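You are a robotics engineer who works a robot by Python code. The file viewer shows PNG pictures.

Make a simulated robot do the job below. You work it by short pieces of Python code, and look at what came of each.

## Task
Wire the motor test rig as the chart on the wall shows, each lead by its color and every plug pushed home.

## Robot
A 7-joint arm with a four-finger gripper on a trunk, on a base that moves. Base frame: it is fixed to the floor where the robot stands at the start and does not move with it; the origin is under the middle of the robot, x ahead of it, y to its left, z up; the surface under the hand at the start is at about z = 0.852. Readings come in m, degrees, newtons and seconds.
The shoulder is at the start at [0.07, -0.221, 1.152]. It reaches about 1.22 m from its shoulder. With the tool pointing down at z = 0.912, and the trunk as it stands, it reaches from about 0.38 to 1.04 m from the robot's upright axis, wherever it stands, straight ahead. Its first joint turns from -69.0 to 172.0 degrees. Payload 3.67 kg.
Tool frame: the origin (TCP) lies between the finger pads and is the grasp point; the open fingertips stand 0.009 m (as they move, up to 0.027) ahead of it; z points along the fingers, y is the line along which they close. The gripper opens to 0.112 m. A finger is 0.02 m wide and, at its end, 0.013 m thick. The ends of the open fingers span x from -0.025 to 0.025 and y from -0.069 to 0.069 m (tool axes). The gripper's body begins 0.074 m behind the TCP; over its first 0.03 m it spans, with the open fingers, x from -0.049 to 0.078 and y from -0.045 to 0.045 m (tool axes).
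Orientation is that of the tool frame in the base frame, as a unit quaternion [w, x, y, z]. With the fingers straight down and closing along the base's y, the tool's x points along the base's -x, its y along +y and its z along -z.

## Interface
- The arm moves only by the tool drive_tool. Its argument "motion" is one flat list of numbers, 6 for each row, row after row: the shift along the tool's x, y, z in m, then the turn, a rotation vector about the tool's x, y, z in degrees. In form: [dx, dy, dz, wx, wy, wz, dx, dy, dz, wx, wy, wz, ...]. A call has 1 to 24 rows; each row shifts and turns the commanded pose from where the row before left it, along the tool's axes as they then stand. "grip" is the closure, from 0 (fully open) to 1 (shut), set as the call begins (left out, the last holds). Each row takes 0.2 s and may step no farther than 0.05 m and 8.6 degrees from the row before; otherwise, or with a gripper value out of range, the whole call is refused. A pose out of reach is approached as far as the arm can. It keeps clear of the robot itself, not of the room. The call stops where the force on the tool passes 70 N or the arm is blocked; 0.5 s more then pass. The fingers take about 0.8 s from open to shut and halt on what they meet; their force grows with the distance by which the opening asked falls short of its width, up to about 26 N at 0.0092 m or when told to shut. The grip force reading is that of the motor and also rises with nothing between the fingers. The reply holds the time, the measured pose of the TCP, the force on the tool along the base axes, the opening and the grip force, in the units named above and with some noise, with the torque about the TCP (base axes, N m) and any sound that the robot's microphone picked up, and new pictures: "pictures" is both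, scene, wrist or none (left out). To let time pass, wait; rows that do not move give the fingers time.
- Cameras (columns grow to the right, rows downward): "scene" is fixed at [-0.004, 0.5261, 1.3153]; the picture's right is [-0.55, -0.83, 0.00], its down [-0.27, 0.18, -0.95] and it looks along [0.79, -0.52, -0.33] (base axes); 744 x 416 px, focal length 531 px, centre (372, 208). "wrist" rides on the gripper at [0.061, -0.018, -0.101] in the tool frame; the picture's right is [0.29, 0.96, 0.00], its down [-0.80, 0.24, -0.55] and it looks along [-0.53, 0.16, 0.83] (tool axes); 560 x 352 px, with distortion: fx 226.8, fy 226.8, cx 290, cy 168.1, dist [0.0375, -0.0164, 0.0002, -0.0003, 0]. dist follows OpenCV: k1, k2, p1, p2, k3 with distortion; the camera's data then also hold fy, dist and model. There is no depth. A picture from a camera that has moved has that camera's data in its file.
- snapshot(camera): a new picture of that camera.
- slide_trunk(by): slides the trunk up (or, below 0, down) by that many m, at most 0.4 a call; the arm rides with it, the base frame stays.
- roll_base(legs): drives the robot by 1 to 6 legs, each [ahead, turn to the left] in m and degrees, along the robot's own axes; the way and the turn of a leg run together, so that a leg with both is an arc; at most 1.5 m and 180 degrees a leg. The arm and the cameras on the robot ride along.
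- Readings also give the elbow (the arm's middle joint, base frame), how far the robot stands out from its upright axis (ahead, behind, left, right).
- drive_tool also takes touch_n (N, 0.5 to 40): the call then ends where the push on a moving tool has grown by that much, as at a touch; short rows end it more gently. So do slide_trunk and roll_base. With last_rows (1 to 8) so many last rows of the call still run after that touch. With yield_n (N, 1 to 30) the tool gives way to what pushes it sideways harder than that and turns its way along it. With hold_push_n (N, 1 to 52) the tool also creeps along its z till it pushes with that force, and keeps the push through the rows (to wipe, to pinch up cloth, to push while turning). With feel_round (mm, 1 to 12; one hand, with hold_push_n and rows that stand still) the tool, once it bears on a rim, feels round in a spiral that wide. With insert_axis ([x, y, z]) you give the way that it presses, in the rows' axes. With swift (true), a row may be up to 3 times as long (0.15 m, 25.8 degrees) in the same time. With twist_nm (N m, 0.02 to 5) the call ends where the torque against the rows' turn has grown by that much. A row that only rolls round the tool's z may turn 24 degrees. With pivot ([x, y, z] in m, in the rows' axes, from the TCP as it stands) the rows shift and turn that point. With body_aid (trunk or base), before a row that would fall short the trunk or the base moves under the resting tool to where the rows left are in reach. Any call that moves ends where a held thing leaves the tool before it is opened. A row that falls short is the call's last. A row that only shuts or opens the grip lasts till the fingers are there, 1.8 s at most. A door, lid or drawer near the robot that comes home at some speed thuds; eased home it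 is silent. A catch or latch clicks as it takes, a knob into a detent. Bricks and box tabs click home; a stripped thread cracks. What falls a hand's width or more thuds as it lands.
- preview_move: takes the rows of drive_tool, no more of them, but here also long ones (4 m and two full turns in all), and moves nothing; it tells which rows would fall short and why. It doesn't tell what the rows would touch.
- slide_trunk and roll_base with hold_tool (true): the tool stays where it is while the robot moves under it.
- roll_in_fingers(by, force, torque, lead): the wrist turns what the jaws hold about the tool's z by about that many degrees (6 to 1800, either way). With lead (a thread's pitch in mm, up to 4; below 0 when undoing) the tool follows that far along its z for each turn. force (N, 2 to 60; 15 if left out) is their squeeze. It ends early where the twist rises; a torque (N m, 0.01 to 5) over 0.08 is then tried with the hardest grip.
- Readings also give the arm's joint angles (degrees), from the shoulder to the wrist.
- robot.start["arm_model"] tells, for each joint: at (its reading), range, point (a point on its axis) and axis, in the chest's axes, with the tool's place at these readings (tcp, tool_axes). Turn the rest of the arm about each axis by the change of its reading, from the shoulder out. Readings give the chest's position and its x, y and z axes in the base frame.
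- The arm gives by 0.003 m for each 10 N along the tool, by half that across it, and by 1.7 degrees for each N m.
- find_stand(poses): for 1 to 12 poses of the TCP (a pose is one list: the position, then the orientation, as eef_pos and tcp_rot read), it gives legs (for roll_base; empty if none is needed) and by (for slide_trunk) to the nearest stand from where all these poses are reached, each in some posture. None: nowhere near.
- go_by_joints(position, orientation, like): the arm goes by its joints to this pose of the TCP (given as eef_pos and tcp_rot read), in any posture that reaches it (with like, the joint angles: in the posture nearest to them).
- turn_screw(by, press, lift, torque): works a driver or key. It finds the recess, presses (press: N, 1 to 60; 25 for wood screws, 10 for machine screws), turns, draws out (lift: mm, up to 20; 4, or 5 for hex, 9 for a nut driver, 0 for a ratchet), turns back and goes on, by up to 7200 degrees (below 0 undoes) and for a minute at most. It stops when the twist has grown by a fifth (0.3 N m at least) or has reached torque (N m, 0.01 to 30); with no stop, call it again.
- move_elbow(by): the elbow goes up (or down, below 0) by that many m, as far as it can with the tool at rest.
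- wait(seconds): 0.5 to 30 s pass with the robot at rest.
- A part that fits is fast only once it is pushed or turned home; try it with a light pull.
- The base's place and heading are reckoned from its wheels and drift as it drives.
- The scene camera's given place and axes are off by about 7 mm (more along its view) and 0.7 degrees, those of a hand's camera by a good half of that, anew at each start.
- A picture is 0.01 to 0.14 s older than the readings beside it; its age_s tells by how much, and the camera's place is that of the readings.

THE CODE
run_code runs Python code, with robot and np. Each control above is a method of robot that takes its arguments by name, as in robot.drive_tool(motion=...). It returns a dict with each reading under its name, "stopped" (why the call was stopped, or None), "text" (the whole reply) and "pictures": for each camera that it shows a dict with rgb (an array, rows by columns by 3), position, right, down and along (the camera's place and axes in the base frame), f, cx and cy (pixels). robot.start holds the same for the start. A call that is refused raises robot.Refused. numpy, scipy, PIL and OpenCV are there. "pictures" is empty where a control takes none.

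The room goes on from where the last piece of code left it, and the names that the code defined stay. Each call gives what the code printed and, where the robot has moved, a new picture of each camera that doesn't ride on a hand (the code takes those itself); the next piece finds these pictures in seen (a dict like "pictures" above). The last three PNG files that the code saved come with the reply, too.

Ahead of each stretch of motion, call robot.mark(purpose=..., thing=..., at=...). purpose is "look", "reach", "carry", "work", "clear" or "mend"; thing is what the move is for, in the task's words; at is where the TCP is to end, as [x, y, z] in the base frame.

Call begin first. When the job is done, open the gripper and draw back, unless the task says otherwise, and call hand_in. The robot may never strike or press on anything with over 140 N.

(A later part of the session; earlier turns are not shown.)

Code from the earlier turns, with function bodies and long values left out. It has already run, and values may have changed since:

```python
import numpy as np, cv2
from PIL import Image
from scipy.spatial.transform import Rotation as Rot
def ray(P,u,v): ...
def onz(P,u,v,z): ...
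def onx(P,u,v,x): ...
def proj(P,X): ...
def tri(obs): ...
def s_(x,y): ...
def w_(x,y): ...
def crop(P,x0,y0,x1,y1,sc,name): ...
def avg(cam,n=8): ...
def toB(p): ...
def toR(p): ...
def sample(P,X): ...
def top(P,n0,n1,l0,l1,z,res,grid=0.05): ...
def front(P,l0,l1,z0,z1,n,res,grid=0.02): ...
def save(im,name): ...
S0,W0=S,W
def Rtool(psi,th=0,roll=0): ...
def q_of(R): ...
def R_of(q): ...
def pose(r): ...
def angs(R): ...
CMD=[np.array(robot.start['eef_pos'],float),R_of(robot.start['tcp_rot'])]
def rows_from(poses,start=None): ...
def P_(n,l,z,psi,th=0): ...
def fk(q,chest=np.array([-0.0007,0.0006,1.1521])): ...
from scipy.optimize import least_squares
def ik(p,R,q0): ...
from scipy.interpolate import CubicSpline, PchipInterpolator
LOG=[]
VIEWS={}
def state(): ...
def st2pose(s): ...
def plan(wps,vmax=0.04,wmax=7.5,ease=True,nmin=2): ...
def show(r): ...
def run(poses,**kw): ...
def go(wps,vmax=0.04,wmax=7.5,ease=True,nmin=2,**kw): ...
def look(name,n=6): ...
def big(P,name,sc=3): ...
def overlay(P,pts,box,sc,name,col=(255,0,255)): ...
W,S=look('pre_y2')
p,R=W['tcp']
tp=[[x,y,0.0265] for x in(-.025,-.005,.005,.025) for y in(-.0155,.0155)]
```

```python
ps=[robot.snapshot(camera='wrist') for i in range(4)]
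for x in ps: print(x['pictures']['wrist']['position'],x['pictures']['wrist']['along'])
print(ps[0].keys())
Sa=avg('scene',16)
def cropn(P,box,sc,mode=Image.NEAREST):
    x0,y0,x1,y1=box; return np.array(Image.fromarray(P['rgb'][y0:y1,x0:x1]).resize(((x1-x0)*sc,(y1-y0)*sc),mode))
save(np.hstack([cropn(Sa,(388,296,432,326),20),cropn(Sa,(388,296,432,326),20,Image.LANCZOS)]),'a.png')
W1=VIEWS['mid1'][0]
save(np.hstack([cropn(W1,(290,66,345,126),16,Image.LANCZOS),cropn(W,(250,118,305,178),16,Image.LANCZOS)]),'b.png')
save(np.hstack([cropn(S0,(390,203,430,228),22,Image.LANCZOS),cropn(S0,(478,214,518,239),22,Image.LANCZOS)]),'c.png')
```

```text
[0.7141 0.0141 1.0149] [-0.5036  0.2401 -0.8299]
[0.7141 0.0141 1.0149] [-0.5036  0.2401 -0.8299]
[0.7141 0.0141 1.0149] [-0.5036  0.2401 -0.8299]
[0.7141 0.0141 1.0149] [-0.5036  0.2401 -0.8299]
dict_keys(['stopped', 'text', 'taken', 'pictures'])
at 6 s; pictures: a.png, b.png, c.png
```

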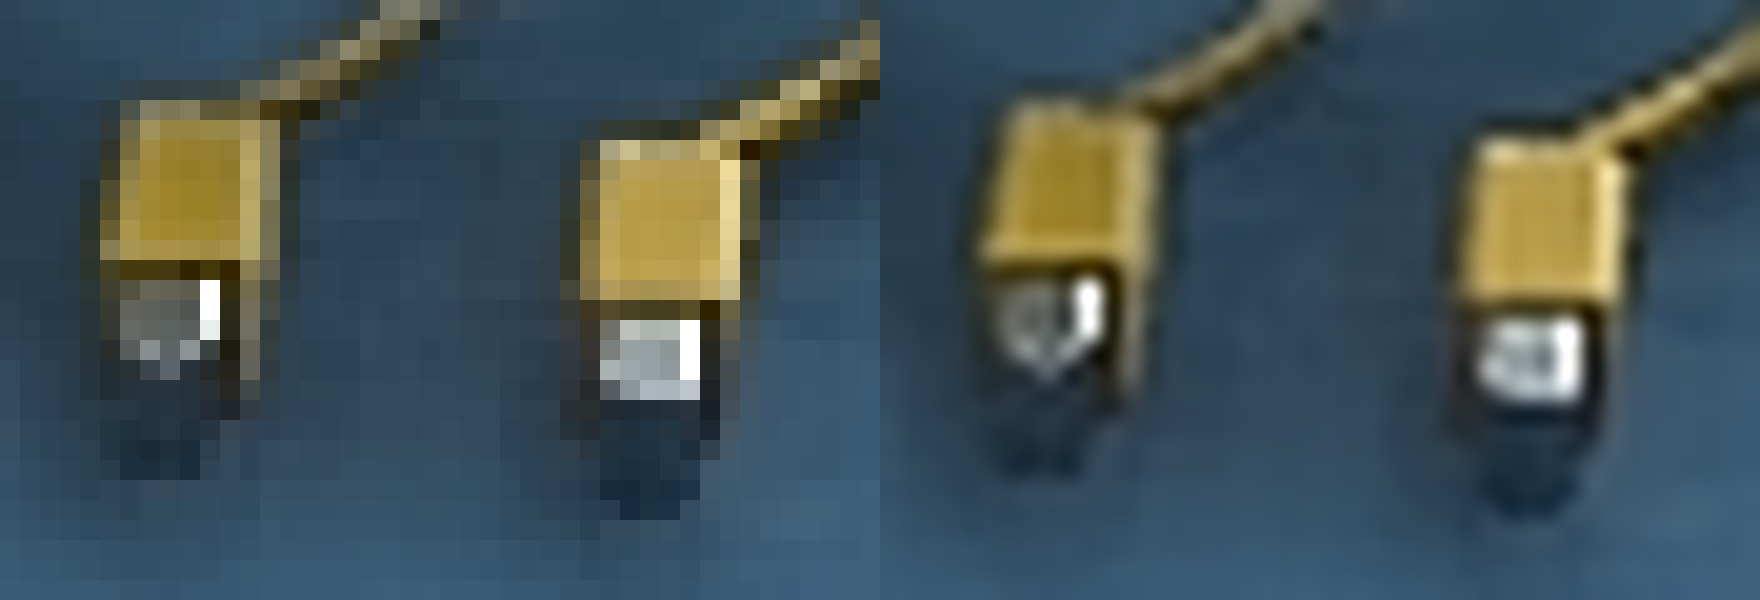

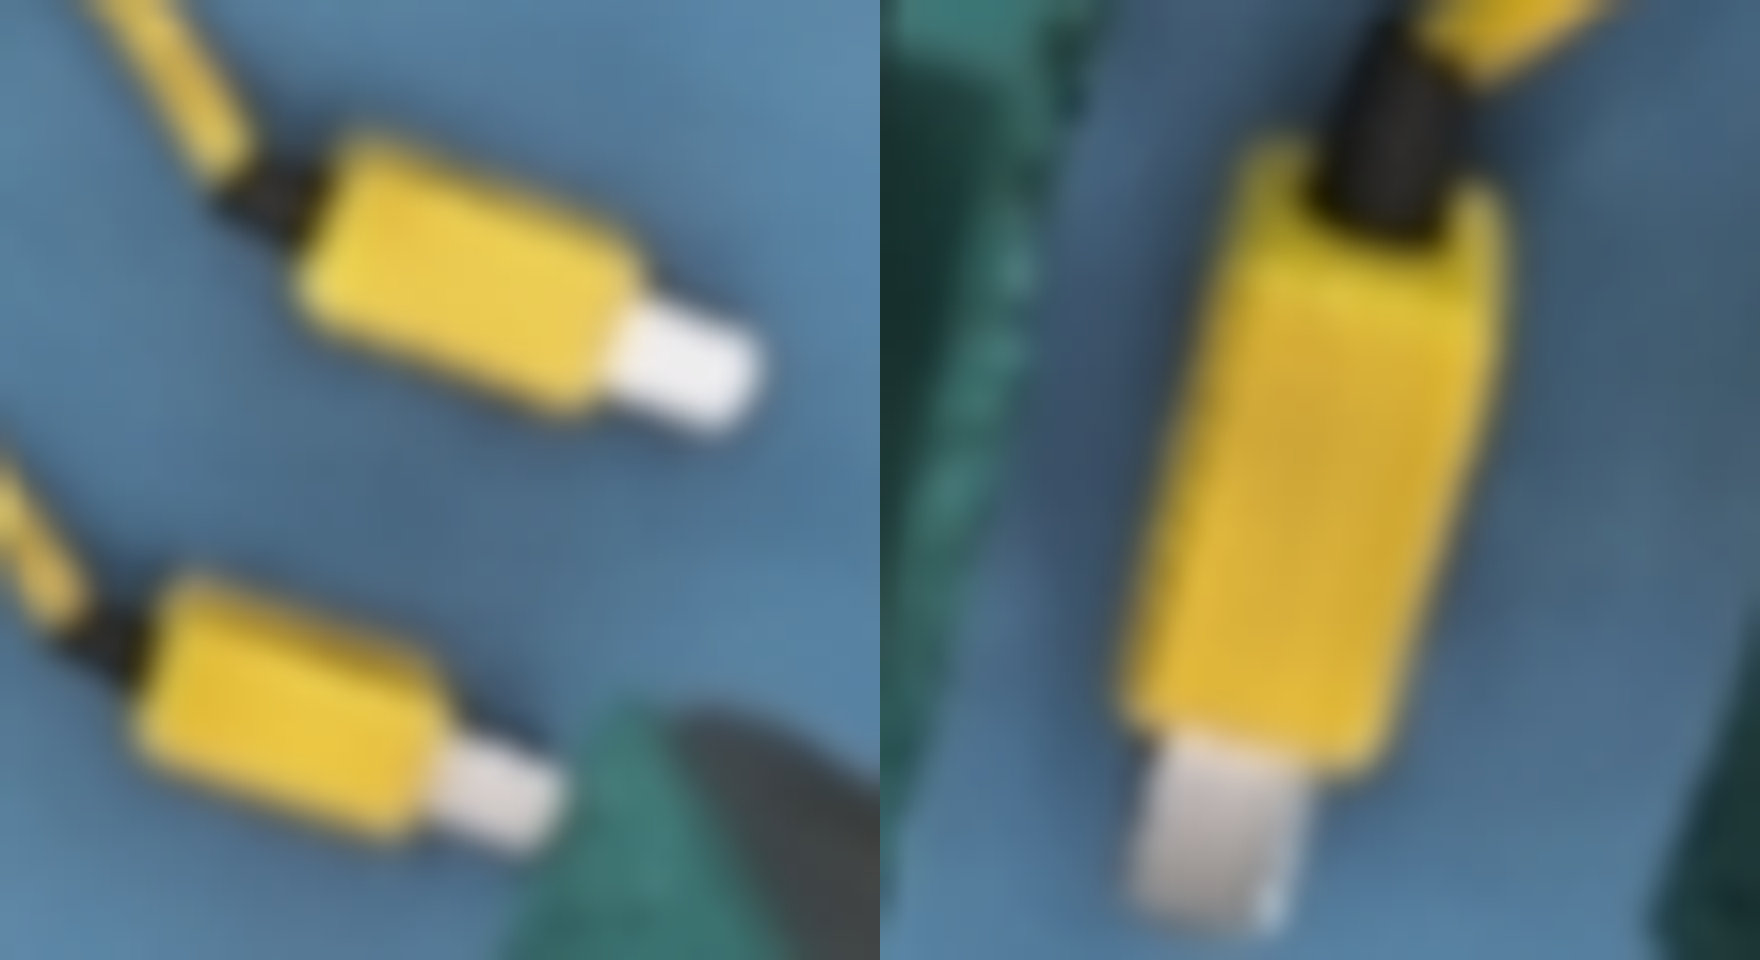

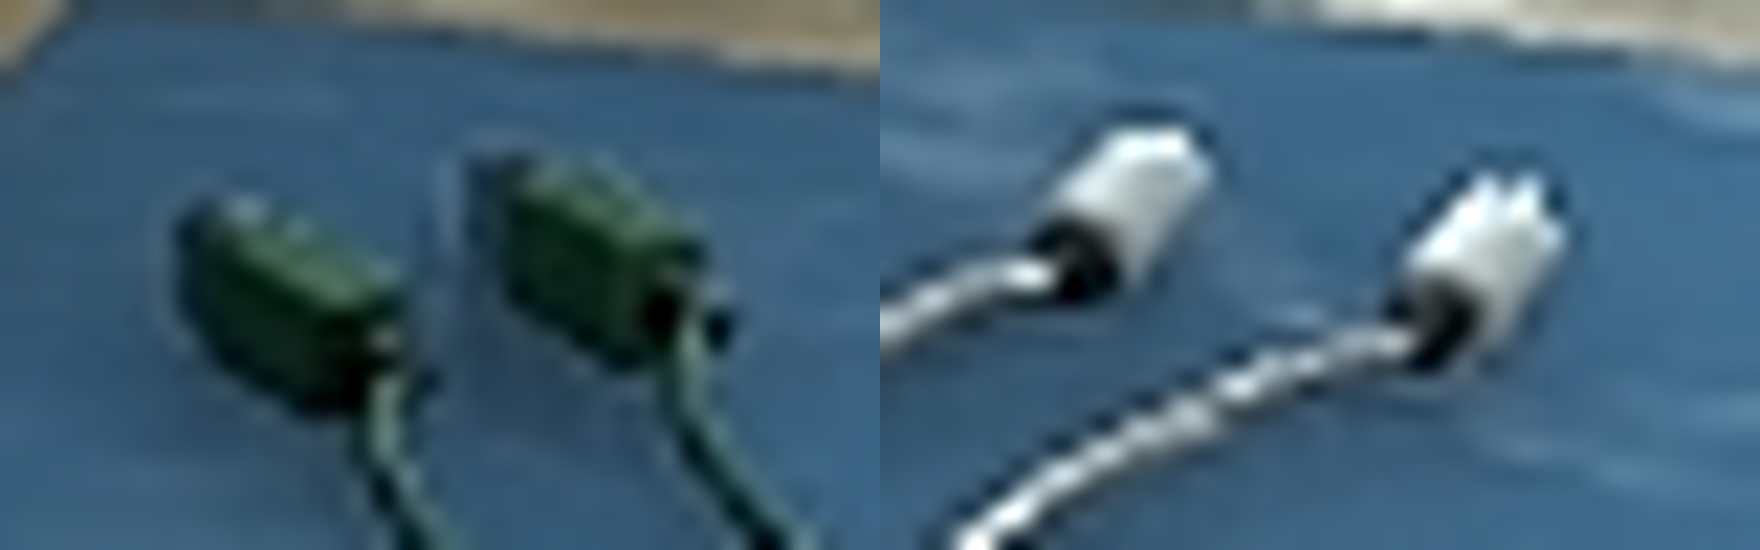

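```python
from scipy.special import ndtr
from scipy.spatial import ConvexHull
def soft(uv,U,V,sig):
    h=uv[ConvexHull(uv,qhull_options='QJ').vertices]; a=np.ones_like(U)
    e=np.roll(h,-1,0)-h; L=np.linalg.norm(e,axis=1); m=len(h)
    D=[((V-h[i,1])*e[i,0]-(U-h[i,0])*e[i,1])/max(L[i],1e-9) for i in range(m) if L[i]>1e-3]
    if len(D)<=4:
        for d in D: a=a*ndtr(d/sig)
        return a
    return ndtr(np.min(D,0)/sig)
def lin(im): return (im/255.)**2.2
def layers_res(P,polys,U,V,I,sig,off=(0,0),ret=False,grad=True):
    al=[soft(proj(P,p)+off,U,V,sig) for p in polys]
    w=[];rem=np.ones_like(U)
    for a in al[::-1]: w.append(a*rem); rem=rem*(1-a)
    A=[rem]+w
    if grad: A+=[rem*(U-U.mean())/10,rem*(V-V.mean())/10]
    A=np.stack(A,1); c=np.linalg.solve(A.T@A+1e-4*np.eye(A.shape[1]),A.T@I)
    return (A@c) if ret else (A@c-I).ravel()
def roi(P,pts,margin,mask=None):
    uv=proj(P,pts); x0,y0=np.floor(uv.min(0)-margin-1).astype(int); x1,y1=np.ceil(uv.max(0)+margin+1).astype(int)
    H,Wd=P['rgb'].shape[:2]
    U,V=np.meshgrid(np.arange(max(x0,0),min(x1+1,Wd)),np.arange(max(y0,0),min(y1+1,H))); U=U.ravel();V=V.ravel()
    k=soft(uv,U*1.,V*1.,1.0*margin)>0.16
    if mask is not None: k&=mask[V,U]
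    U,V=U[k],V[k]; return U*1.,V*1.,P['rgb'][V,U]/255.
def rect(n,l,z,w,h): return toB([[n,l-w/2,z-h/2],[n,l+w/2,z-h/2],[n,l+w/2,z+h/2],[n,l-w/2,z+h/2]])
def disc(n,l,z,r): a=np.arange(10)*np.pi/5; return toB(np.stack([a*0+n,l+r*np.cos(a),z+r*np.sin(a)],1))
SK={'hs':(-.028,'j'),'el':(-.153,'b'),'24':(-.273,'r'),'J1':(-.317,'b'),'J2':(-.361,'b'),'J3':(-.405,'b'),'HOME':(-.449,'j'),'STOP':(-.493,'j'),'ps':(-.632,'r'),'tur':(-.793,'b')}
def plate_polys(c,kind,w=.025,h=.022,hw=.0125,hh=.0105):
    n,l,z=c
    return [rect(n,l,z,w,h), rect(n,l,z,hw,hh) if kind=='b' else disc(n,l,z,.0035 if kind=='r' else .0025)]
def fit_plate(P,c,kind,uv0=None,sig=None,free=False,mask=None):
    sig=sig or (0.9 if 'dist' in P else 0.5)
    uvc=proj(P,toB(c))[0]; off=np.zeros(2) if uv0 is None else np.array(uv0)-uvc
    for it in range(3):
        Q=dict(P); Q['cx']=P['cx']+off[0]; Q['cy']=P['cy']+off[1]
        U,V,I=roi(Q,rect(*c,.027,.0235),1.3,mask)
        if free:
            s=least_squares(lambda x:layers_res(P,plate_polys(c,kind,*x[2:6]/1000),U,V,I,x[6],x[:2]),np.r_[off,25,22,12.5,10.5,sig],diff_step=None,x_scale=1)
        else: s=least_squares(lambda x:layers_res(P,plate_polys(c,kind),U,V,I,sig,x),off)
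        off=s.x[:2]
    return uvc+off,np.sqrt(np.mean(s.fun**2)),s.x[2:]
OBS=[]
for k,(l,kind) in SK.items():
    uv,e,x=fit_plate(S0,[.743,l,.898],kind,free=True); print('S',k,uv.round(2),round(e,3),x.round(1))
for k,u in {'hs':(1559,362),'el':(1356,424),'J1':(1119,494),'J2':(1060,511),'J3':(1004,528),'HOME':(950,544),'STOP':(898,560),'ps':(743,605)}.items():
    uv,e,x=fit_plate(W0,[.746,SK[k][0],.898],SK[k][1],w_(*u)[1:],free=True); print('W0',k,uv.round(2),round(e,3),x.round(1))
for k,u in {'24':(833,683),'J1':(768,657),'STOP':(459,531),'ps':(133,401)}.items():
    uv,e,x=fit_plate(W1,[.746,SK[k][0],.898],SK[k][1],w_(*u)[1:],free=True); print('W1',k,uv.round(2),round(e,3),x.round(1))
```

```text
S hs [172.13 372.46] 0.04 [24.2 22.1 12.5 10.5  0.2]
S el [228.88 323.22] 0.032 [24.3 21.9 13.1  9.4  0.3]
S 24 [270.02 287.43] 0.043 [24.3 22.  12.5 10.5  0.2]
S J1 [282.7  276.42] 0.042 [24.  21.9 12.3  9.9  0.3]
S J2 [294.51 266.22] 0.041 [24.4 22.  13.4  9.9  0.3]
S J3 [305.25 256.84] 0.048 [23.9 22.1 13.9 11.   0.3]
S HOME [315.17 248.18] 0.043 [24.5 21.9 12.5 10.5  0.2]
S STOP [324.54 240.02] 0.044 [23.8 22.  12.5 10.5  0.2]
S ps [350.05 217.88] 0.032 [23.8 22.  14.6 10.5  0.3]
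S tur [373.44 197.57] 0.032 [25.8 21.8 15.2  9.8  0.2]
W0 hs [519.18 120.66] 0.033 [24.9 23.  12.5 10.5  1. ]
W0 el [451.12 140.75] 0.031 [24.2 22.1 14.   7.7  1.1]
W0 J1 [372.25 164.07] 0.026 [24.5 23.6 13.5  6.1  1.2]
W0 J2 [352.9  169.82] 0.026 [24.2 23.1 14.6  5.6  1.3]
W0 J3 [334.41 175.29] 0.027 [24.4 24.  13.9  6.7  1.2]
W0 HOME [316.41 180.73] 0.021 [24.8 24.3 12.5 10.5  1.1]
W0 STOP [299.04 185.95] 0.019 [25.2 24.5 14.2 10.5  1.1]
W0 ps [247.17 201.46] 0.018 [24.2 22.2 13.6 10.5  1. ]
W1 24 [277.24 227.12] 0.025 [24.6 23.  12.5 10.5  1. ]
W1 J1 [255.71 218.22] 0.023 [24.7 23.1 13.   7.8  1.1]
W1 STOP [152.38 176.84] 0.019 [24.3 23.  13.6 10.5  1. ]
W1 ps [ 44.17 133.36] 0.018 [23.7 22.  12.5 10.5  0.9]
at 6 s; pictures: none, as the robot has not moved
```

```python
def plug_polys(P,c,psi,L=.025,w=.0125,h=.0125,tl=.012,tw=.008,th=.0075,kind='b',pitch=0,relief=True):
    # c: centre of body's front face (rig); returns polygons in painter's order (base coords)
    p,t=np.radians([psi,pitch]); d=toB([np.cos(p)*np.cos(t),np.sin(p)*np.cos(t),np.sin(t)]); s=toB([-np.sin(p),np.cos(p),0]); u=np.cross(d,s); C=toB(c); o=np.array(P['position'])
    def box(a0,a1,w,h):
        cs=lambda a,i,j:C+a*d+i*w/2*s+j*h/2*u
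        F=[(u,[cs(a0,-1,1),cs(a1,-1,1),cs(a1,1,1),cs(a0,1,1)]),(s,[cs(a0,1,-1),cs(a1,1,-1),cs(a1,1,1),cs(a0,1,1)]),(-s,[cs(a0,-1,-1),cs(a1,-1,-1),cs(a1,-1,1),cs(a0,-1,1)]),(d,[cs(a1,-1,-1),cs(a1,1,-1),cs(a1,1,1),cs(a1,-1,1)]),(-d,[cs(a0,-1,-1),cs(a0,1,-1),cs(a0,1,1),cs(a0,-1,1)])]
        allp=np.array([cs(a,i,j) for a in(a0,a1) for i in(-1,1) for j in(-1,1)])
        return [allp]+[np.array(f) for nrm,f in F[:1]+F[3:] if (o-np.mean(f,0))@nrm>0]
    def cyl(a0,a1,r0,r1):
        a=np.arange(12)*np.pi/6; ring=np.outer(np.cos(a),s)+np.outer(np.sin(a),u)
        return [np.vstack([C+a0*d+r0*ring,C+a1*d+r1*ring])]
    body=box(-L,0,w,h) if kind=='b' else cyl(-L,0,w/2,w/2)
    tip=box(0,tl,tw,th) if kind=='b' else cyl(0,tl,tw/2,tw/2)
    rel=cyl(-L-.008,-L,.0026,.0036) if relief else []
    a=(o-C)@d
    return rel+body+tip if a>0 else (tip+body+rel if a<-L else tip+rel+body)
def fit_plug(P,c,psi,dims,free=(),sig=None,kind='b',mask=None,margin=2.5,name=None,fitpsi=True):
    sig=sig or (1.0 if 'dist' in P else 0.4); c=np.array(c,float); dims=dict(dims)
    x=np.r_[c[:2]*1000,psi,[dims[k]*1000 for k in free]]
    def polys(x):
        dd=dict(dims); dd.update({k:v/1000 for k,v in zip(free,x[3:])}); return plug_polys(P,[x[0]/1000,x[1]/1000,c[2]],x[2] if fitpsi else psi,kind=kind,**dd)
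    for it in range(3):
        U,V,I=roi(P,np.vstack(polys(x)),margin,mask)
        s=least_squares(lambda y:np.r_[layers_res(P,polys(y),U,V,I,sig),(y-x)*1e-3],x,loss='soft_l1',f_scale=0.08,diff_step=1e-5); x=s.x
    if name:
        im=P['rgb'].copy(); im[V.astype(int),U.astype(int)]=np.clip(layers_res(P,polys(x),U,V,I,sig,ret=True)*255,0,255)
        x0,y0,x1,y1=int(U.min())-3,int(V.min())-3,int(U.max())+4,int(V.max())+4; sc=max(4,700//max(x1-x0,y1-y0))
        save(np.hstack([cropn(P,(x0,y0,x1,y1),sc,Image.BICUBIC),cropn(dict(rgb=im),(x0,y0,x1,y1),sc,Image.BICUBIC)]),name)
    return np.array([x[0]/1000,x[1]/1000,c[2]]),x[2],x[3:],np.sqrt(np.mean(s.fun**2))
DB=dict(L=.025,w=.0125,h=.0125,tl=.012,tw=.008,th=.0075)
W2=VIEWS['pre_y2'][0]
print('y2 close',fit_plug(W2,[.548,-.328,.8585],103,DB,('L','w','h','tl','tw'),name='a.png'))
m=np.ones((352,560),bool); m[105:130,325:]=False
print('y2 mid',fit_plug(W1,[.5445,-.328,.8585],103,DB,('L','w','tw'),mask=m))
print('y1 mid',fit_plug(W1,[.5065,-.336,.8585],103,DB,('L','w','tw'),name='b.png'))
print('y2 st',fit_plug(W0,[.542,-.328,.8585],103,DB,('L','w','tw')))
print('y1 st',fit_plug(W0,[.503,-.336,.8585],103,DB,('L','w','tw')))
print('y2 S',fit_plug(S0,[.539,-.329,.862],103,DB,('w','h'),name='c.png',fitpsi=False))
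print('y1 S',fit_plug(S0,[.500,-.337,.862],103,DB,('w','h'),fitpsi=False))
```

```text
y2 close (array([ 0.5465, -0.3234,  0.8585]), np.float64(103.35046324750263), array([27.4975, 12.4509,  8.4363, 10.7011,  7.3614]), np.float64(0.04819288807412584))
y2 mid (array([ 0.5444, -0.3282,  0.8585]), np.float64(101.84203542041995), array([27.2287, 11.8954,  8.022 ]), np.float64(0.04982360327641126))
y1 mid (array([ 0.5056, -0.3367,  0.8585]), np.float64(100.96900254952945), array([27.2865, 12.3287,  5.9029]), np.float64(0.05289933867091867))
y2 st (array([ 0.5411, -0.3292,  0.8585]), np.float64(100.7354062649854), array([26.5737, 12.4173,  7.5795]), np.float64(0.04320577601421214))
y1 st (array([ 0.5026, -0.3378,  0.8585]), np.float64(100.05890747993186), array([26.7998, 12.1533,  4.7788]), np.float64(0.04716821012249378))
y2 S (array([ 0.537 , -0.3273,  0.862 ]), np.float64(103.0), array([11.5111, 11.8756]), np.float64(0.0887679693172168))
y1 S (array([ 0.4977, -0.335 ,  0.862 ]), np.float64(103.0), array([11.1801, 10.709 ]), np.float64(0.08432730862358659))
at 6 s; pictures: a.png, b.png, c.png
```

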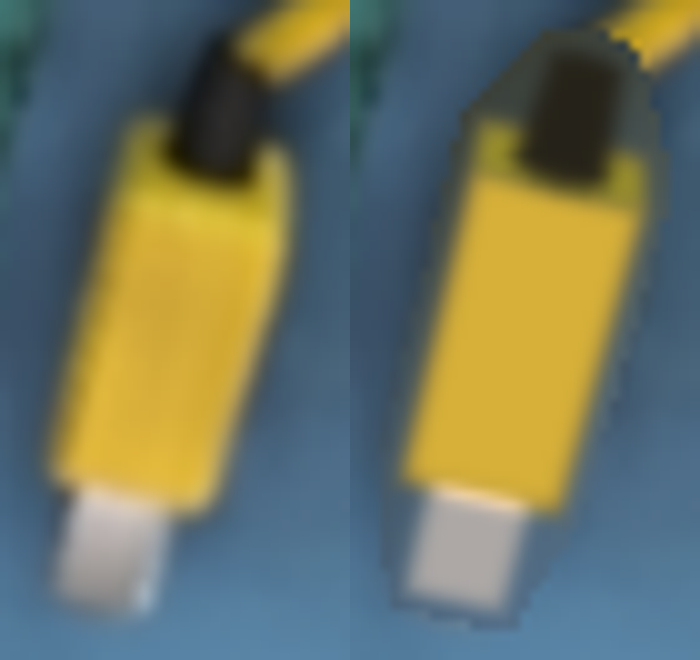

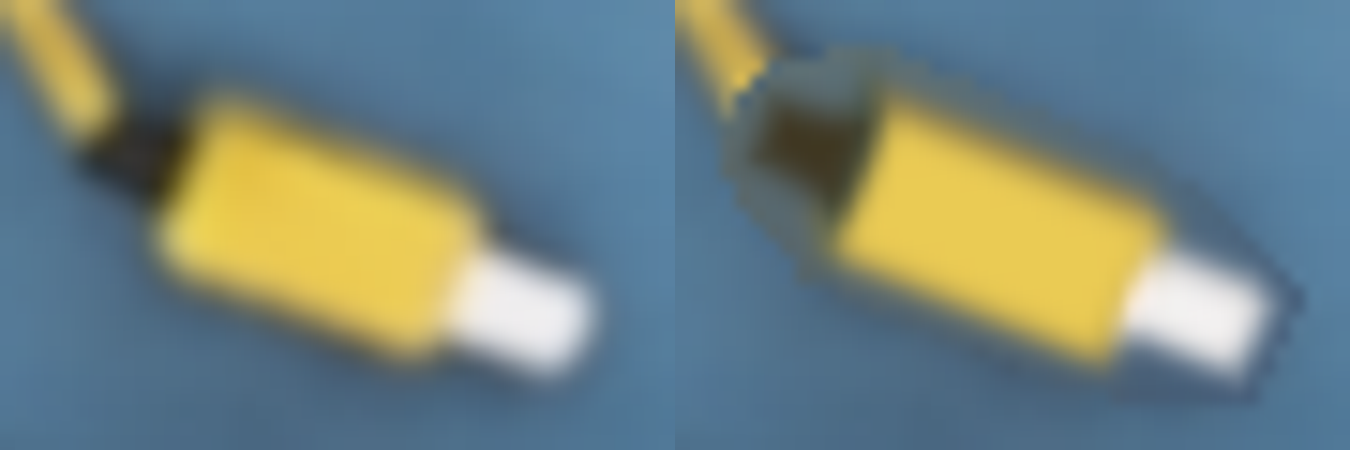

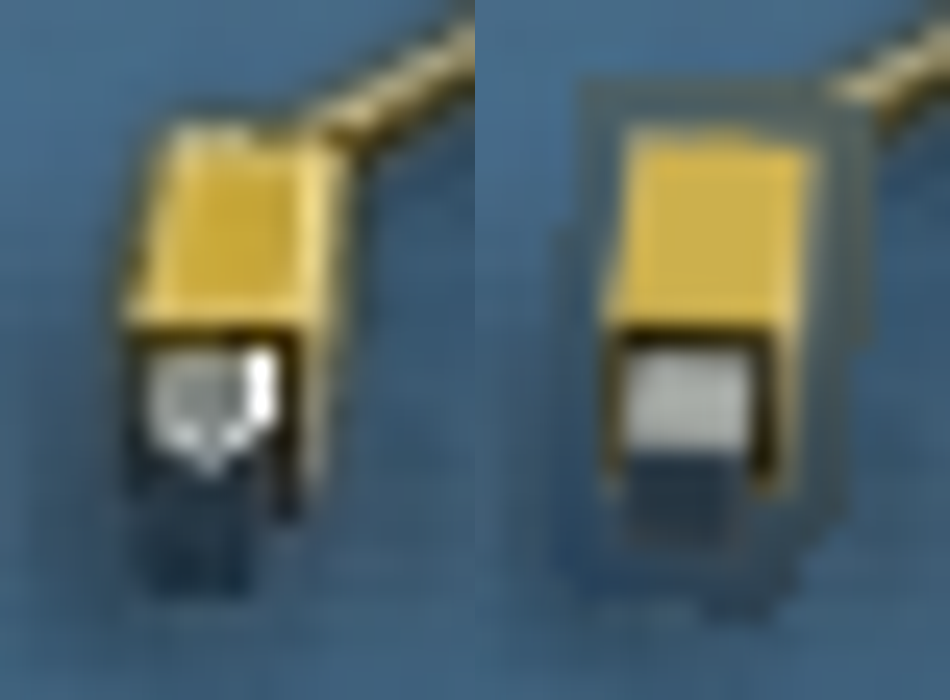

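```python
def px(x,y,org,sc): return np.array([(x+.5)/sc-.5+org[0],(y+.5)/sc-.5+org[1]])
OBS=[]  # (view or 'S', feature, uv, sigma px)
for k,(l,kind) in SK.items():
    uv,e,x=fit_plate(S0,[.743,l,.898],kind,free=True); OBS.append(('S',k,uv,0.12))
for k,u in {'hs':(1559,362),'el':(1356,424),'J1':(1119,494),'J2':(1060,511),'J3':(1004,528),'HOME':(950,544),'STOP':(898,560),'ps':(743,605)}.items():
    uv,e,x=fit_plate(W0,[.746,SK[k][0],.898],SK[k][1],w_(*u)[1:],free=True); OBS.append(('start',k,uv,0.15))
for k,u in {'24':(833,683),'J1':(768,657),'STOP':(459,531),'ps':(133,401)}.items():
    uv,e,x=fit_plate(W1,[.746,SK[k][0],.898],SK[k][1],w_(*u)[1:],free=True); OBS.append(('mid1',k,uv,0.15))
OBS+=[('pre_y2','y2top',px(433,525,(250,118),16),.4),('mid1','y2top',px(290,727,(290,66),16),.3),('mid1','y1top',px(469,284,(290,66),16),.3),
('S','y2top',px(186,189,(388,296),20),.3),('S','y1top',px(664,224,(388,296),20),.3),('start','y1top',px(1330,188,(140,30),7),.35),('start','y2top',px(1394,327,(140,30),7),.35)]
# fingertip points: (view, 'W'/'S', tool xy, uv, sigma)
FT=[]
for x,u in zip((.025,.005,-.005,-.025),((905,348),(812,548),(778,652),(708,818))): FT.append(('mid1','W',x,+1,0,px(*u,(200,60),7),.6))
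FT.append(('mid1','W',.025,-1,0,px(462,222,(200,60),7),.6))
def frm_top(P,x,y,n1,l1,z,res): return proj(P,toB([n1-y*res,l1-x*res,z]))[0]
for x,u in zip((.025,.005,-.005,-.025),((920,642),(690,688),(572,712),(345,762))): FT.append(('pre_y2','W',x,+1,0,frm_top(W2,*u,.60,-.29,.865,.0001),.6))
FT.append(('pre_y2','W',.025,-1,0,frm_top(W2,845,272,.60,-.29,.865,.0001),.6))
FT+=[('mid1','S',-.025,1,.011,px(254,1238,(380,60),9),.6),('mid1','S',.025,1,.011,px(548,1241,(380,60),9),.6),('pre_y2','S',-.025,-1,0,px(288,638,(360,230),10),.5),('pre_y2','S',-.025,1,0,px(484,655,(360,230),10),.5)]
def camR(P): return np.stack([P['right'],P['down'],P['along']],1)
def ortho(M): u,s,vt=np.linalg.svd(M); return u@vt
def corr(P,x,vw=None):
    R=ortho(camR(P)); Q=dict(P); p=np.array(P['position'])+R@x[:3]/1000; R=R@Rot.from_rotvec(x[3:6],degrees=True).as_matrix()
    if vw is not None:
        c=P['tcp'][0]; D=Rot.from_rotvec(vw[3:],degrees=True).as_matrix(); p=c+D@(p-c)+vw[:3]/1000; R=D@R
    Q['position']=p; Q['right'],Q['down'],Q['along']=R.T; return Q
FEAT={k:np.array([.75,v[0],.897]) for k,v in SK.items()}; FEAT.update(y2top=np.array([.548,-.34,.864]),y1top=np.array([.508,-.35,.864]))
CAL={}
def ba(verbose=True):
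    fs=[f for f in FEAT if f not in SK and any(o[1]==f for o in OBS)]; vs=sorted({o[0] for o in OBS if o[0]!='S'}|{f[0] for f in FT}); ks=list(SK)
    def unpack(x):
        xw,xs,tz,g=x[:6],x[6:12],x[12:14],x[14:17]; i=17
        F={}
        for k in ks: F[k]=np.array([g[0]+g[1]*(x[i]+400)/1000+x[i+1],x[i],g[2]+x[i+2]])/1000; i+=3
        for f in fs: F[f]=x[i:i+3]/1000; i+=3
        Vw={}
        for v in vs: Vw[v]=x[i:i+6]; i+=6
        return xw,xs,tz,g,F,Vw
    def res(x,rep=False):
        xw,xs,tz,g,F,Vw=unpack(x); C={v:corr(VIEWS[v][0],xw,Vw[v]) for v in vs}; C['S']=corr(S0,xs); r=[]
        for v,f,uv,sg in OBS:
            e=proj(C[v],toB(F[f]))[0]-uv; r+=list(e/sg)
            if rep and np.abs(e/sg).max()>2: print(v,f,e.round(2))
        for v,c,tx,sy,ex,uv,sg in FT:
            Wv=VIEWS[v][0]; p,R=Wv['tcp']; D=Rot.from_rotvec(Vw[v][3:],degrees=True).as_matrix()
            X=p+Vw[v][:3]/1000+D@R@np.array([tx,sy*(Wv['gap']/2+ex+tz[1]/1000),tz[0]/1000]); e=proj(C[v if c=='W' else 'S'],X)[0]-uv; r+=list(e/sg)
            if rep and np.abs(e/sg).max()>2: print('FT',v,c,tx,sy,e.round(2))
        r+=list(xw/[3,3,3,.5,.5,.5])+list(xs/[7,7,10,.7,.7,.7])+[(tz[0]-26.7)/.4,tz[1]/.7]
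        for j,k in enumerate(ks): r+=[x[18+3*j]/.15,x[19+3*j]/.1]
        dl=[F[k][1]*1000 for k in ['24','J1','J2','J3','HOME','STOP']]; r+=list(np.diff(dl,2)/.05)
        for v in vs: r+=list(Vw[v]/[.4,.4,.4,.1,.1,.1])
        for f,ax,val,sg in PRI: r.append((F[f][ax]-val)/sg)
        return np.array(r)
    x0=np.r_[np.zeros(12),26.7,0,750,0,897,np.ravel([[FEAT[k][1]*1000,0,0] for k in ks]),np.ravel([FEAT[f]*1000 for f in fs]),np.zeros(6*len(vs))]
    s=least_squares(res,x0,loss='soft_l1',f_scale=2); xw,xs,tz,g,F,Vw=unpack(s.x); FEAT.update(F); CAL.update(xw=xw,xs=xs,tz=tz,Vw=Vw)
    sd=np.sqrt(np.diag(np.linalg.inv(s.jac.T@s.jac)))
    if verbose:
        res(s.x,True); print('cost',s.cost,len(s.fun)-len(x0)); print('wrist',xw.round(2),sd[:6].round(2)); print('scene',xs.round(2)); print('tip',tz.round(2),'plane',g.round(2),sd[14:17].round(2))
        for k,v in F.items(): print(k,v,end='; ')
PRI=[]
ba()
```

```text
FT mid1 W 0.025 1 [-3.22 -2.38]
FT mid1 W 0.005 1 [-1.7  -0.85]
FT mid1 W -0.005 1 [-2.07 -2.33]
FT mid1 W -0.025 1 [-1.44 -2.  ]
FT mid1 W 0.025 -1 [-2.61 -3.13]
FT pre_y2 W 0.025 1 [2.13 2.17]
FT pre_y2 W 0.005 1 [2.09 1.7 ]
FT pre_y2 W -0.005 1 [2.15 1.17]
FT pre_y2 W -0.025 1 [1.45 1.04]
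FT pre_y2 W 0.025 -1 [2.86 2.32]
cost 86.01025619078317 71
wrist [ 3.46  1.48 -1.86 -0.   -0.04  0.32] [0.57 0.53 1.19 0.14 0.19 0.25]
scene [-0.93 -0.16  2.13 -0.12 -0.39 -0.24]
tip [26.75  0.49] plane [749.89  -6.99 895.43] [0.91 5.28 1.17]
hs [ 0.7473 -0.0257  0.8954]; el [ 0.7481 -0.1506  0.8954]; 24 [ 0.749  -0.2706  0.8954]; J1 [ 0.7493 -0.3146  0.8954]; J2 [ 0.7496 -0.3586  0.8954]; J3 [ 0.7499 -0.4027  0.8954]; HOME [ 0.7503 -0.4467  0.8954]; STOP [ 0.7505 -0.4908  0.8955]; ps [ 0.7515 -0.631   0.8954]; tur [ 0.7526 -0.7908  0.8954]; y2top [ 0.5461 -0.3379  0.866 ]; y1top [ 0.5066 -0.3462  0.8661];
at 6 s; pictures: none, as the robot has not moved
```

```python
for v in VIEWS:
    P=VIEWS[v][0]; p,R=P['tcp']; print(v,R.T@(P['position']-p),(R.T@camR(P)).ravel().round(4))
    if 'cmd' in P:
        p,R=P['cmd']; print('  cmd',R.T@(P['position']-p),(R.T@camR(P)).ravel().round(4))
for r in LOG:
    a,B,_=fk(np.array(r['joint angles']),np.array(r['chest position'])); print(toR(a),angs(B),r['chest position'],r['chest axes'],r['robot x, y, heading'])
```

```text
start [ 0.0605 -0.0179 -0.1006] [ 0.2877 -0.7975 -0.5303  0.9577  0.2393  0.1595 -0.0003 -0.5538  0.8327]
mid1 [ 0.06   -0.0174 -0.1004] [ 0.289  -0.7972 -0.5301  0.9574  0.2402  0.1606 -0.0008 -0.5539  0.8326]
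  cmd [ 0.0596 -0.017  -0.1012] [ 0.2906 -0.7993 -0.5261  0.9568  0.2416  0.1615 -0.002  -0.5503  0.835 ]
pre_y2 [ 0.0612 -0.0208 -0.0998] [ 0.2901 -0.7968 -0.5301  0.957   0.2404  0.1623 -0.002  -0.5543  0.8323]
  cmd [ 0.0628 -0.0193 -0.0999] [ 0.2893 -0.7941 -0.5345  0.9572  0.241   0.1599  0.0017 -0.5579  0.8299]
[ 0.5193 -0.3871  1.0808] (np.float64(15.160272119569711), np.float64(-0.18474982902579842), np.float64(0.13786339515017082)) [-0.0006, 0.0009, 1.1521] [[1.0, 0.0, -0.0003], [0.0, 1.0, 0.0], [0.0003, 0.0, 1.0]] [-0.0024, -0.0016, 0.2]
[ 0.5481 -0.3588  0.9158] (np.float64(101.01576603632049), np.float64(0.15539257053734803), np.float64(-0.07221421051447834)) [-0.0007, 0.0003, 1.1522] [[1.0, 0.0, -0.0002], [0.0, 1.0, 0.0005], [0.0002, -0.0005, 1.0]] [-0.0024, -0.0016, 0.2]
at 6 s; pictures: none, as the robot has not moved
```

```python
P=VIEWS['start'][0]; p,R=P['tcp']; MT=R.T@(P['position']-p); MR=ortho(R.T@camR(P))
def cam2tcp(P):
    R=ortho(camR(P))@MR.T; return np.array(P['position'])-R@MT,R
a,B=cam2tcp(W2); print('cam',toR(a),np.round(angs(B),2))
for i in range(3):
    r=robot.wait(seconds=0.5); show(r); print(r['joint angles'])
    a,B=cam2tcp(robot.snapshot(camera='wrist')['pictures']['wrist']); print('  cam',toR(a),np.round(angs(B),2))
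```

```text
cam [ 0.5506 -0.3605  0.9146] [101.1    0.3   -0.03]
t 6.1 rig [ 0.5482 -0.3602  0.9157] ang [100.95   0.3   -0.13] F [ 0.5  0.  -0.1] T [ 0.02 -0.02  0.01] gap 0.0313 0.1 stop None
[127.8, 10.4, 42.5, 109.1, -56.5, -47.3, -69.1]
  cam [ 0.5508 -0.3603  0.915 ] [101.03   0.29  -0.08]
t 6.6 rig [ 0.5482 -0.3601  0.9158] ang [100.95   0.3   -0.13] F [-0.2 -0.5  0.4] T [0.02 0.04 0.  ] gap 0.0313 0.1 stop None
[127.8, 10.4, 42.5, 109.0, -56.5, -47.3, -69.1]
  cam [ 0.551  -0.3603  0.915 ] [101.02   0.28  -0.08]
t 7.1 rig [ 0.5482 -0.3601  0.9157] ang [100.95   0.3   -0.13] F [-0.2  0.5  0.3] T [-0.    0.03  0.  ] gap 0.0313 0.1 stop None
[127.8, 10.4, 42.5, 109.0, -56.5, -47.3, -69.1]
  cam [ 0.5509 -0.3602  0.915 ] [101.02   0.28  -0.08]
at 7 s; pictures: scene
```

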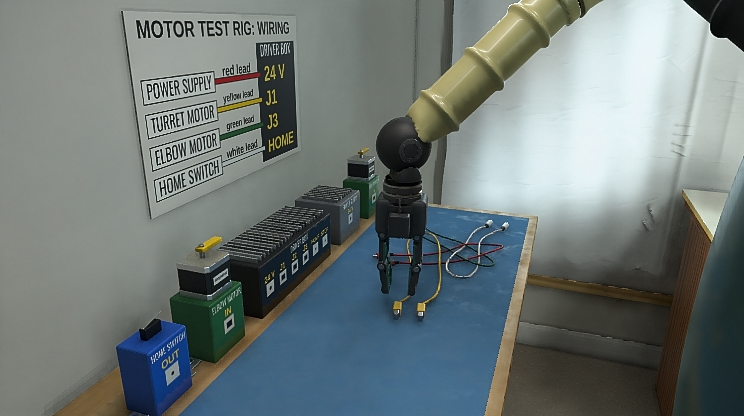

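```python
import copy
RAW={v:dict(VIEWS[v][0]) for v in VIEWS}
def variant(mode):
    for v in VIEWS:
        P=dict(RAW[v])
        if mode=='cam': P['tcp']=cam2tcp(P)
        else:
            p,R=P['tcp']; P['position']=p+R@MT; P['right'],P['down'],P['along']=(R@MR).T
        VIEWS[v]=(P,VIEWS[v][1])
for mode in ['tcp','cam']:
    variant(mode); print('\n==',mode); ba(); print({k:v.round(2) for k,v in CAL['Vw'].items()})
```

```text
== tcp
cost 14.206438714671611 71
wrist [ 2.4   0.59 -0.73  0.    0.04  0.32] [0.37 0.44 0.86 0.13 0.16 0.2 ]
scene [-2.01 -1.31  4.06 -0.2  -0.3  -0.44]
tip [26.72  0.42] plane [749.01  -6.58 894.74] [0.85 4.35 1.13]
hs [ 0.7466 -0.0269  0.8947]; el [ 0.7473 -0.1516  0.8947]; 24 [ 0.7482 -0.2714  0.8948]; J1 [ 0.7484 -0.3154  0.8947]; J2 [ 0.7487 -0.3593  0.8947]; J3 [ 0.749  -0.4033  0.8947]; HOME [ 0.7494 -0.4473  0.8947]; STOP [ 0.7496 -0.4913  0.8948]; ps [ 0.7505 -0.6311  0.8947]; tur [ 0.7516 -0.7907  0.8947]; y2top [ 0.5451 -0.3387  0.8665]; y1top [ 0.5061 -0.3472  0.8662]; {'mid1': array([-0.47,  0.13,  0.48,  0.02,  0.01,  0.01]), 'pre_y2': array([ 0.23, -0.12, -0.21, -0.01, -0.02, -0.  ]), 'start': array([ 0.18, -0.01, -0.22, -0.  ,  0.01, -0.01])}

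== cam
cost 14.362414858354898 71
wrist [ 2.52  0.19 -0.9  -0.18 -0.01  0.33] [0.38 0.44 0.86 0.13 0.16 0.21]
scene [-2.63 -0.04  2.07 -0.13 -0.35 -0.27]
tip [26.71  0.42] plane [751.09  -6.43 894.71] [0.85 4.37 1.15]
hs [ 0.7487 -0.0257  0.8947]; el [ 0.7495 -0.1507  0.8947]; 24 [ 0.7503 -0.2708  0.8947]; J1 [ 0.7505 -0.3149  0.8947]; J2 [ 0.7508 -0.359   0.8947]; J3 [ 0.7511 -0.4031  0.8947]; HOME [ 0.7514 -0.4472  0.8947]; STOP [ 0.7517 -0.4913  0.8947]; ps [ 0.7526 -0.6315  0.8947]; tur [ 0.7536 -0.7916  0.8947]; y2top [ 0.547  -0.3384  0.8654]; y1top [ 0.5076 -0.3467  0.8653]; {'mid1': array([ 0.02,  0.04,  0.41, -0.02, -0.1 , -0.05]), 'pre_y2': array([-0.16, -0.25, -0.2 , -0.01, -0.  ,  0.01]), 'start': array([ 0.13,  0.21, -0.17,  0.1 ,  0.03,  0.03])}
at 7 s; pictures: none, as the robot has not moved
```

```python
def look(name,n=6):
    Wv=avg('wrist',n); Sv=avg('scene',n); Wv['tcp']=cam2tcp(Wv); Wv['read']=pose(LOG[-1]); Wv['cmd']=(CMD[0].copy(),CMD[1].copy()); Wv['gap']=LOG[-1]['finger_gap']; VIEWS[name]=(Wv,Sv)
    print('camTCP',toR(Wv['tcp'][0]),np.round(angs(Wv['tcp'][1]),2),'cmd',state().round(4))
    return corr(Wv,CAL['xw']),corr(Sv,CAL['xs'])
r=go([[.549,-.354,.905,103,0],[.549,-.3538,.8825,103,0]],vmax=0.015)
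r=run([tuple(CMD)],grip=1.0)
W,S=look('grip_y2'); big(W,'w.png')
overlay(S,[],(360,250,460,335),10,'b.png');
```

```text
['joint angles: [125.6, 8.7, 41.3, 108.9, -58.4, -44.7, -69.4]', "joints allow a turn about the tool's z of: [160.0, -110.0]"]
t 8.2 rig [ 0.5495 -0.3523  0.8828] ang [103.16   0.25  -0.03] F [ 0.3 -0.1  0.6] T [-0.01  0.05  0.01] gap 0.0313 0.0 stop None
['mean force: [0.11, -0.22, 0.03]', 'joint angles: [125.6, 8.8, 41.3, 108.9, -58.4, -44.7, -69.4]', "joints allow a turn about the tool's z of: [160.0, -110.0]"]
t 9.1 rig [ 0.5493 -0.3543  0.8828] ang [103.16   0.25  -0.03] F [-0.5  0.4 -0.2] T [ 0.   -0.03 -0.02] gap 0.0133 26.3 stop None
camTCP [ 0.5499 -0.3551  0.883 ] [103.22   0.41  -0.02] cmd [  0.549   -0.3538   0.8825 103.       0.       0.    ]
at 9 s; pictures: scene, w.png, b.png
```

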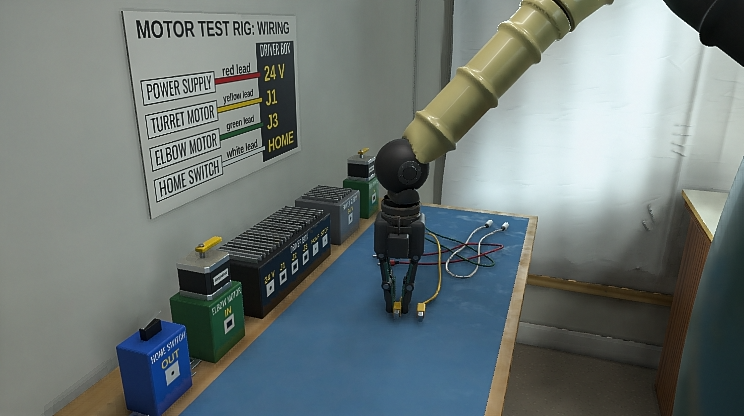

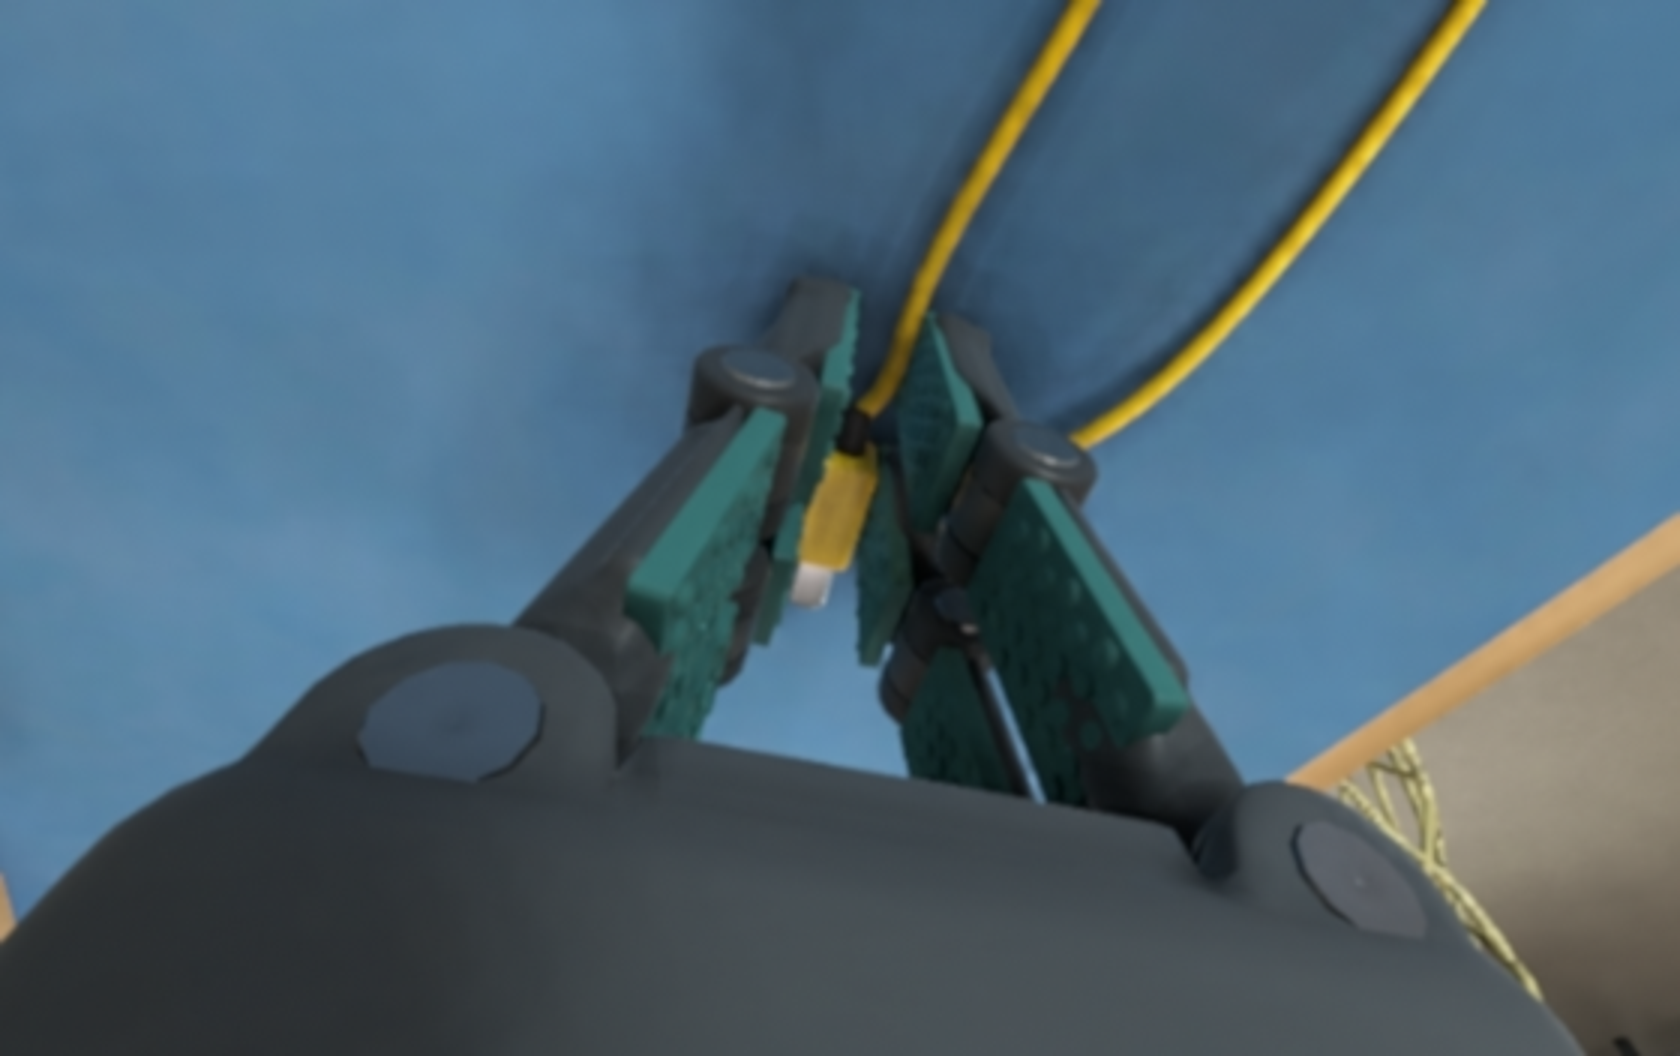

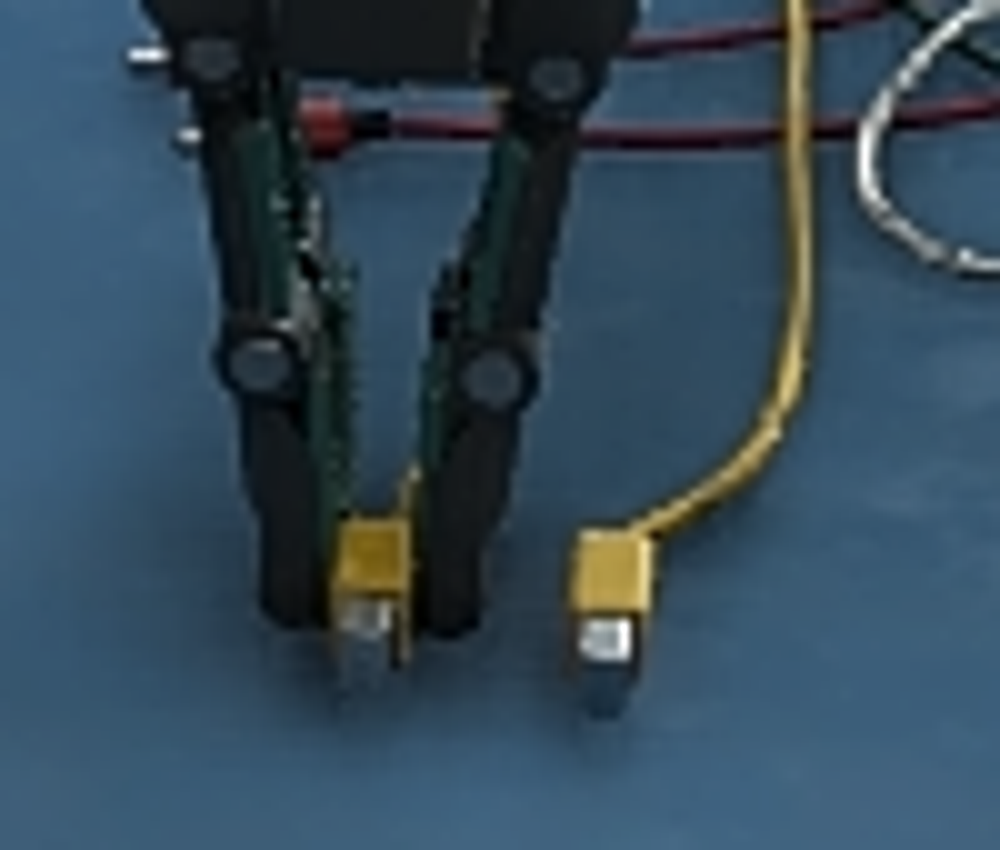

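```python
def tooltop(P,zt,x0=-.065,x1=.03,yw=.025,res=0.0001):
    p,R=P['tcp']; xs=np.arange(x0,x1,res); ys=np.arange(yw,-yw,-res); Y,X=np.meshgrid(ys,xs)
    im=sample(P,p+np.stack([X,Y,np.full_like(X,zt)],-1)@R.T).copy()
    for x in np.arange(-.06,x1,.005):
        r=int(round((x-x0)/res)); cv2.line(im,(0,r),(14,r),(255,0,255),1); cv2.putText(im,'%d'%round(x*1000),(16,r+4),0,0.45,(255,0,255),1)
        for y in (-.01,0,.01): cv2.circle(im,(int(round((yw-y)/res)),r),1,(255,0,255),-1)
    return im
g0=tooltop(W,0.0175)
robot.mark(purpose='carry',thing='yellow lead, plug to J1',at=list(map(float,toB([.7205,-.315,.9187]))))
r=go([[.565,-.35,.912,92,0],[.65,-.325,.928,25,0],[.695,-.315,.9187,0.4,0]])
W,S=look('pre_J1'); big(W,'w.png')
save(np.hstack([g0,tooltop(W,0.0175),tooltop(W,0.024)]),'a.png')
overlay(S,[],(250,235,350,315),14,'b.png');
```

```text
['joint angles: [129.8, -12.9, 30.8, 86.7, -22.5, -45.9, 8.3]', "joints allow a turn about the tool's z of: [30.0, -210.0]"]
t 12.8 rig [ 0.6959 -0.314   0.9174] ang [ 0.35  0.07 -0.15] F [-0.5 -0.7 -0.2] T [-0.01 -0.02  0.  ] gap 0.0133 25.4 stop None
camTCP [ 0.6951 -0.3142  0.9172] [ 0.47 -0.   -0.3 ] cmd [ 0.695  -0.315   0.9187  0.4     0.      0.    ]
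at 13 s; pictures: scene, w.png, a.png, b.png
```

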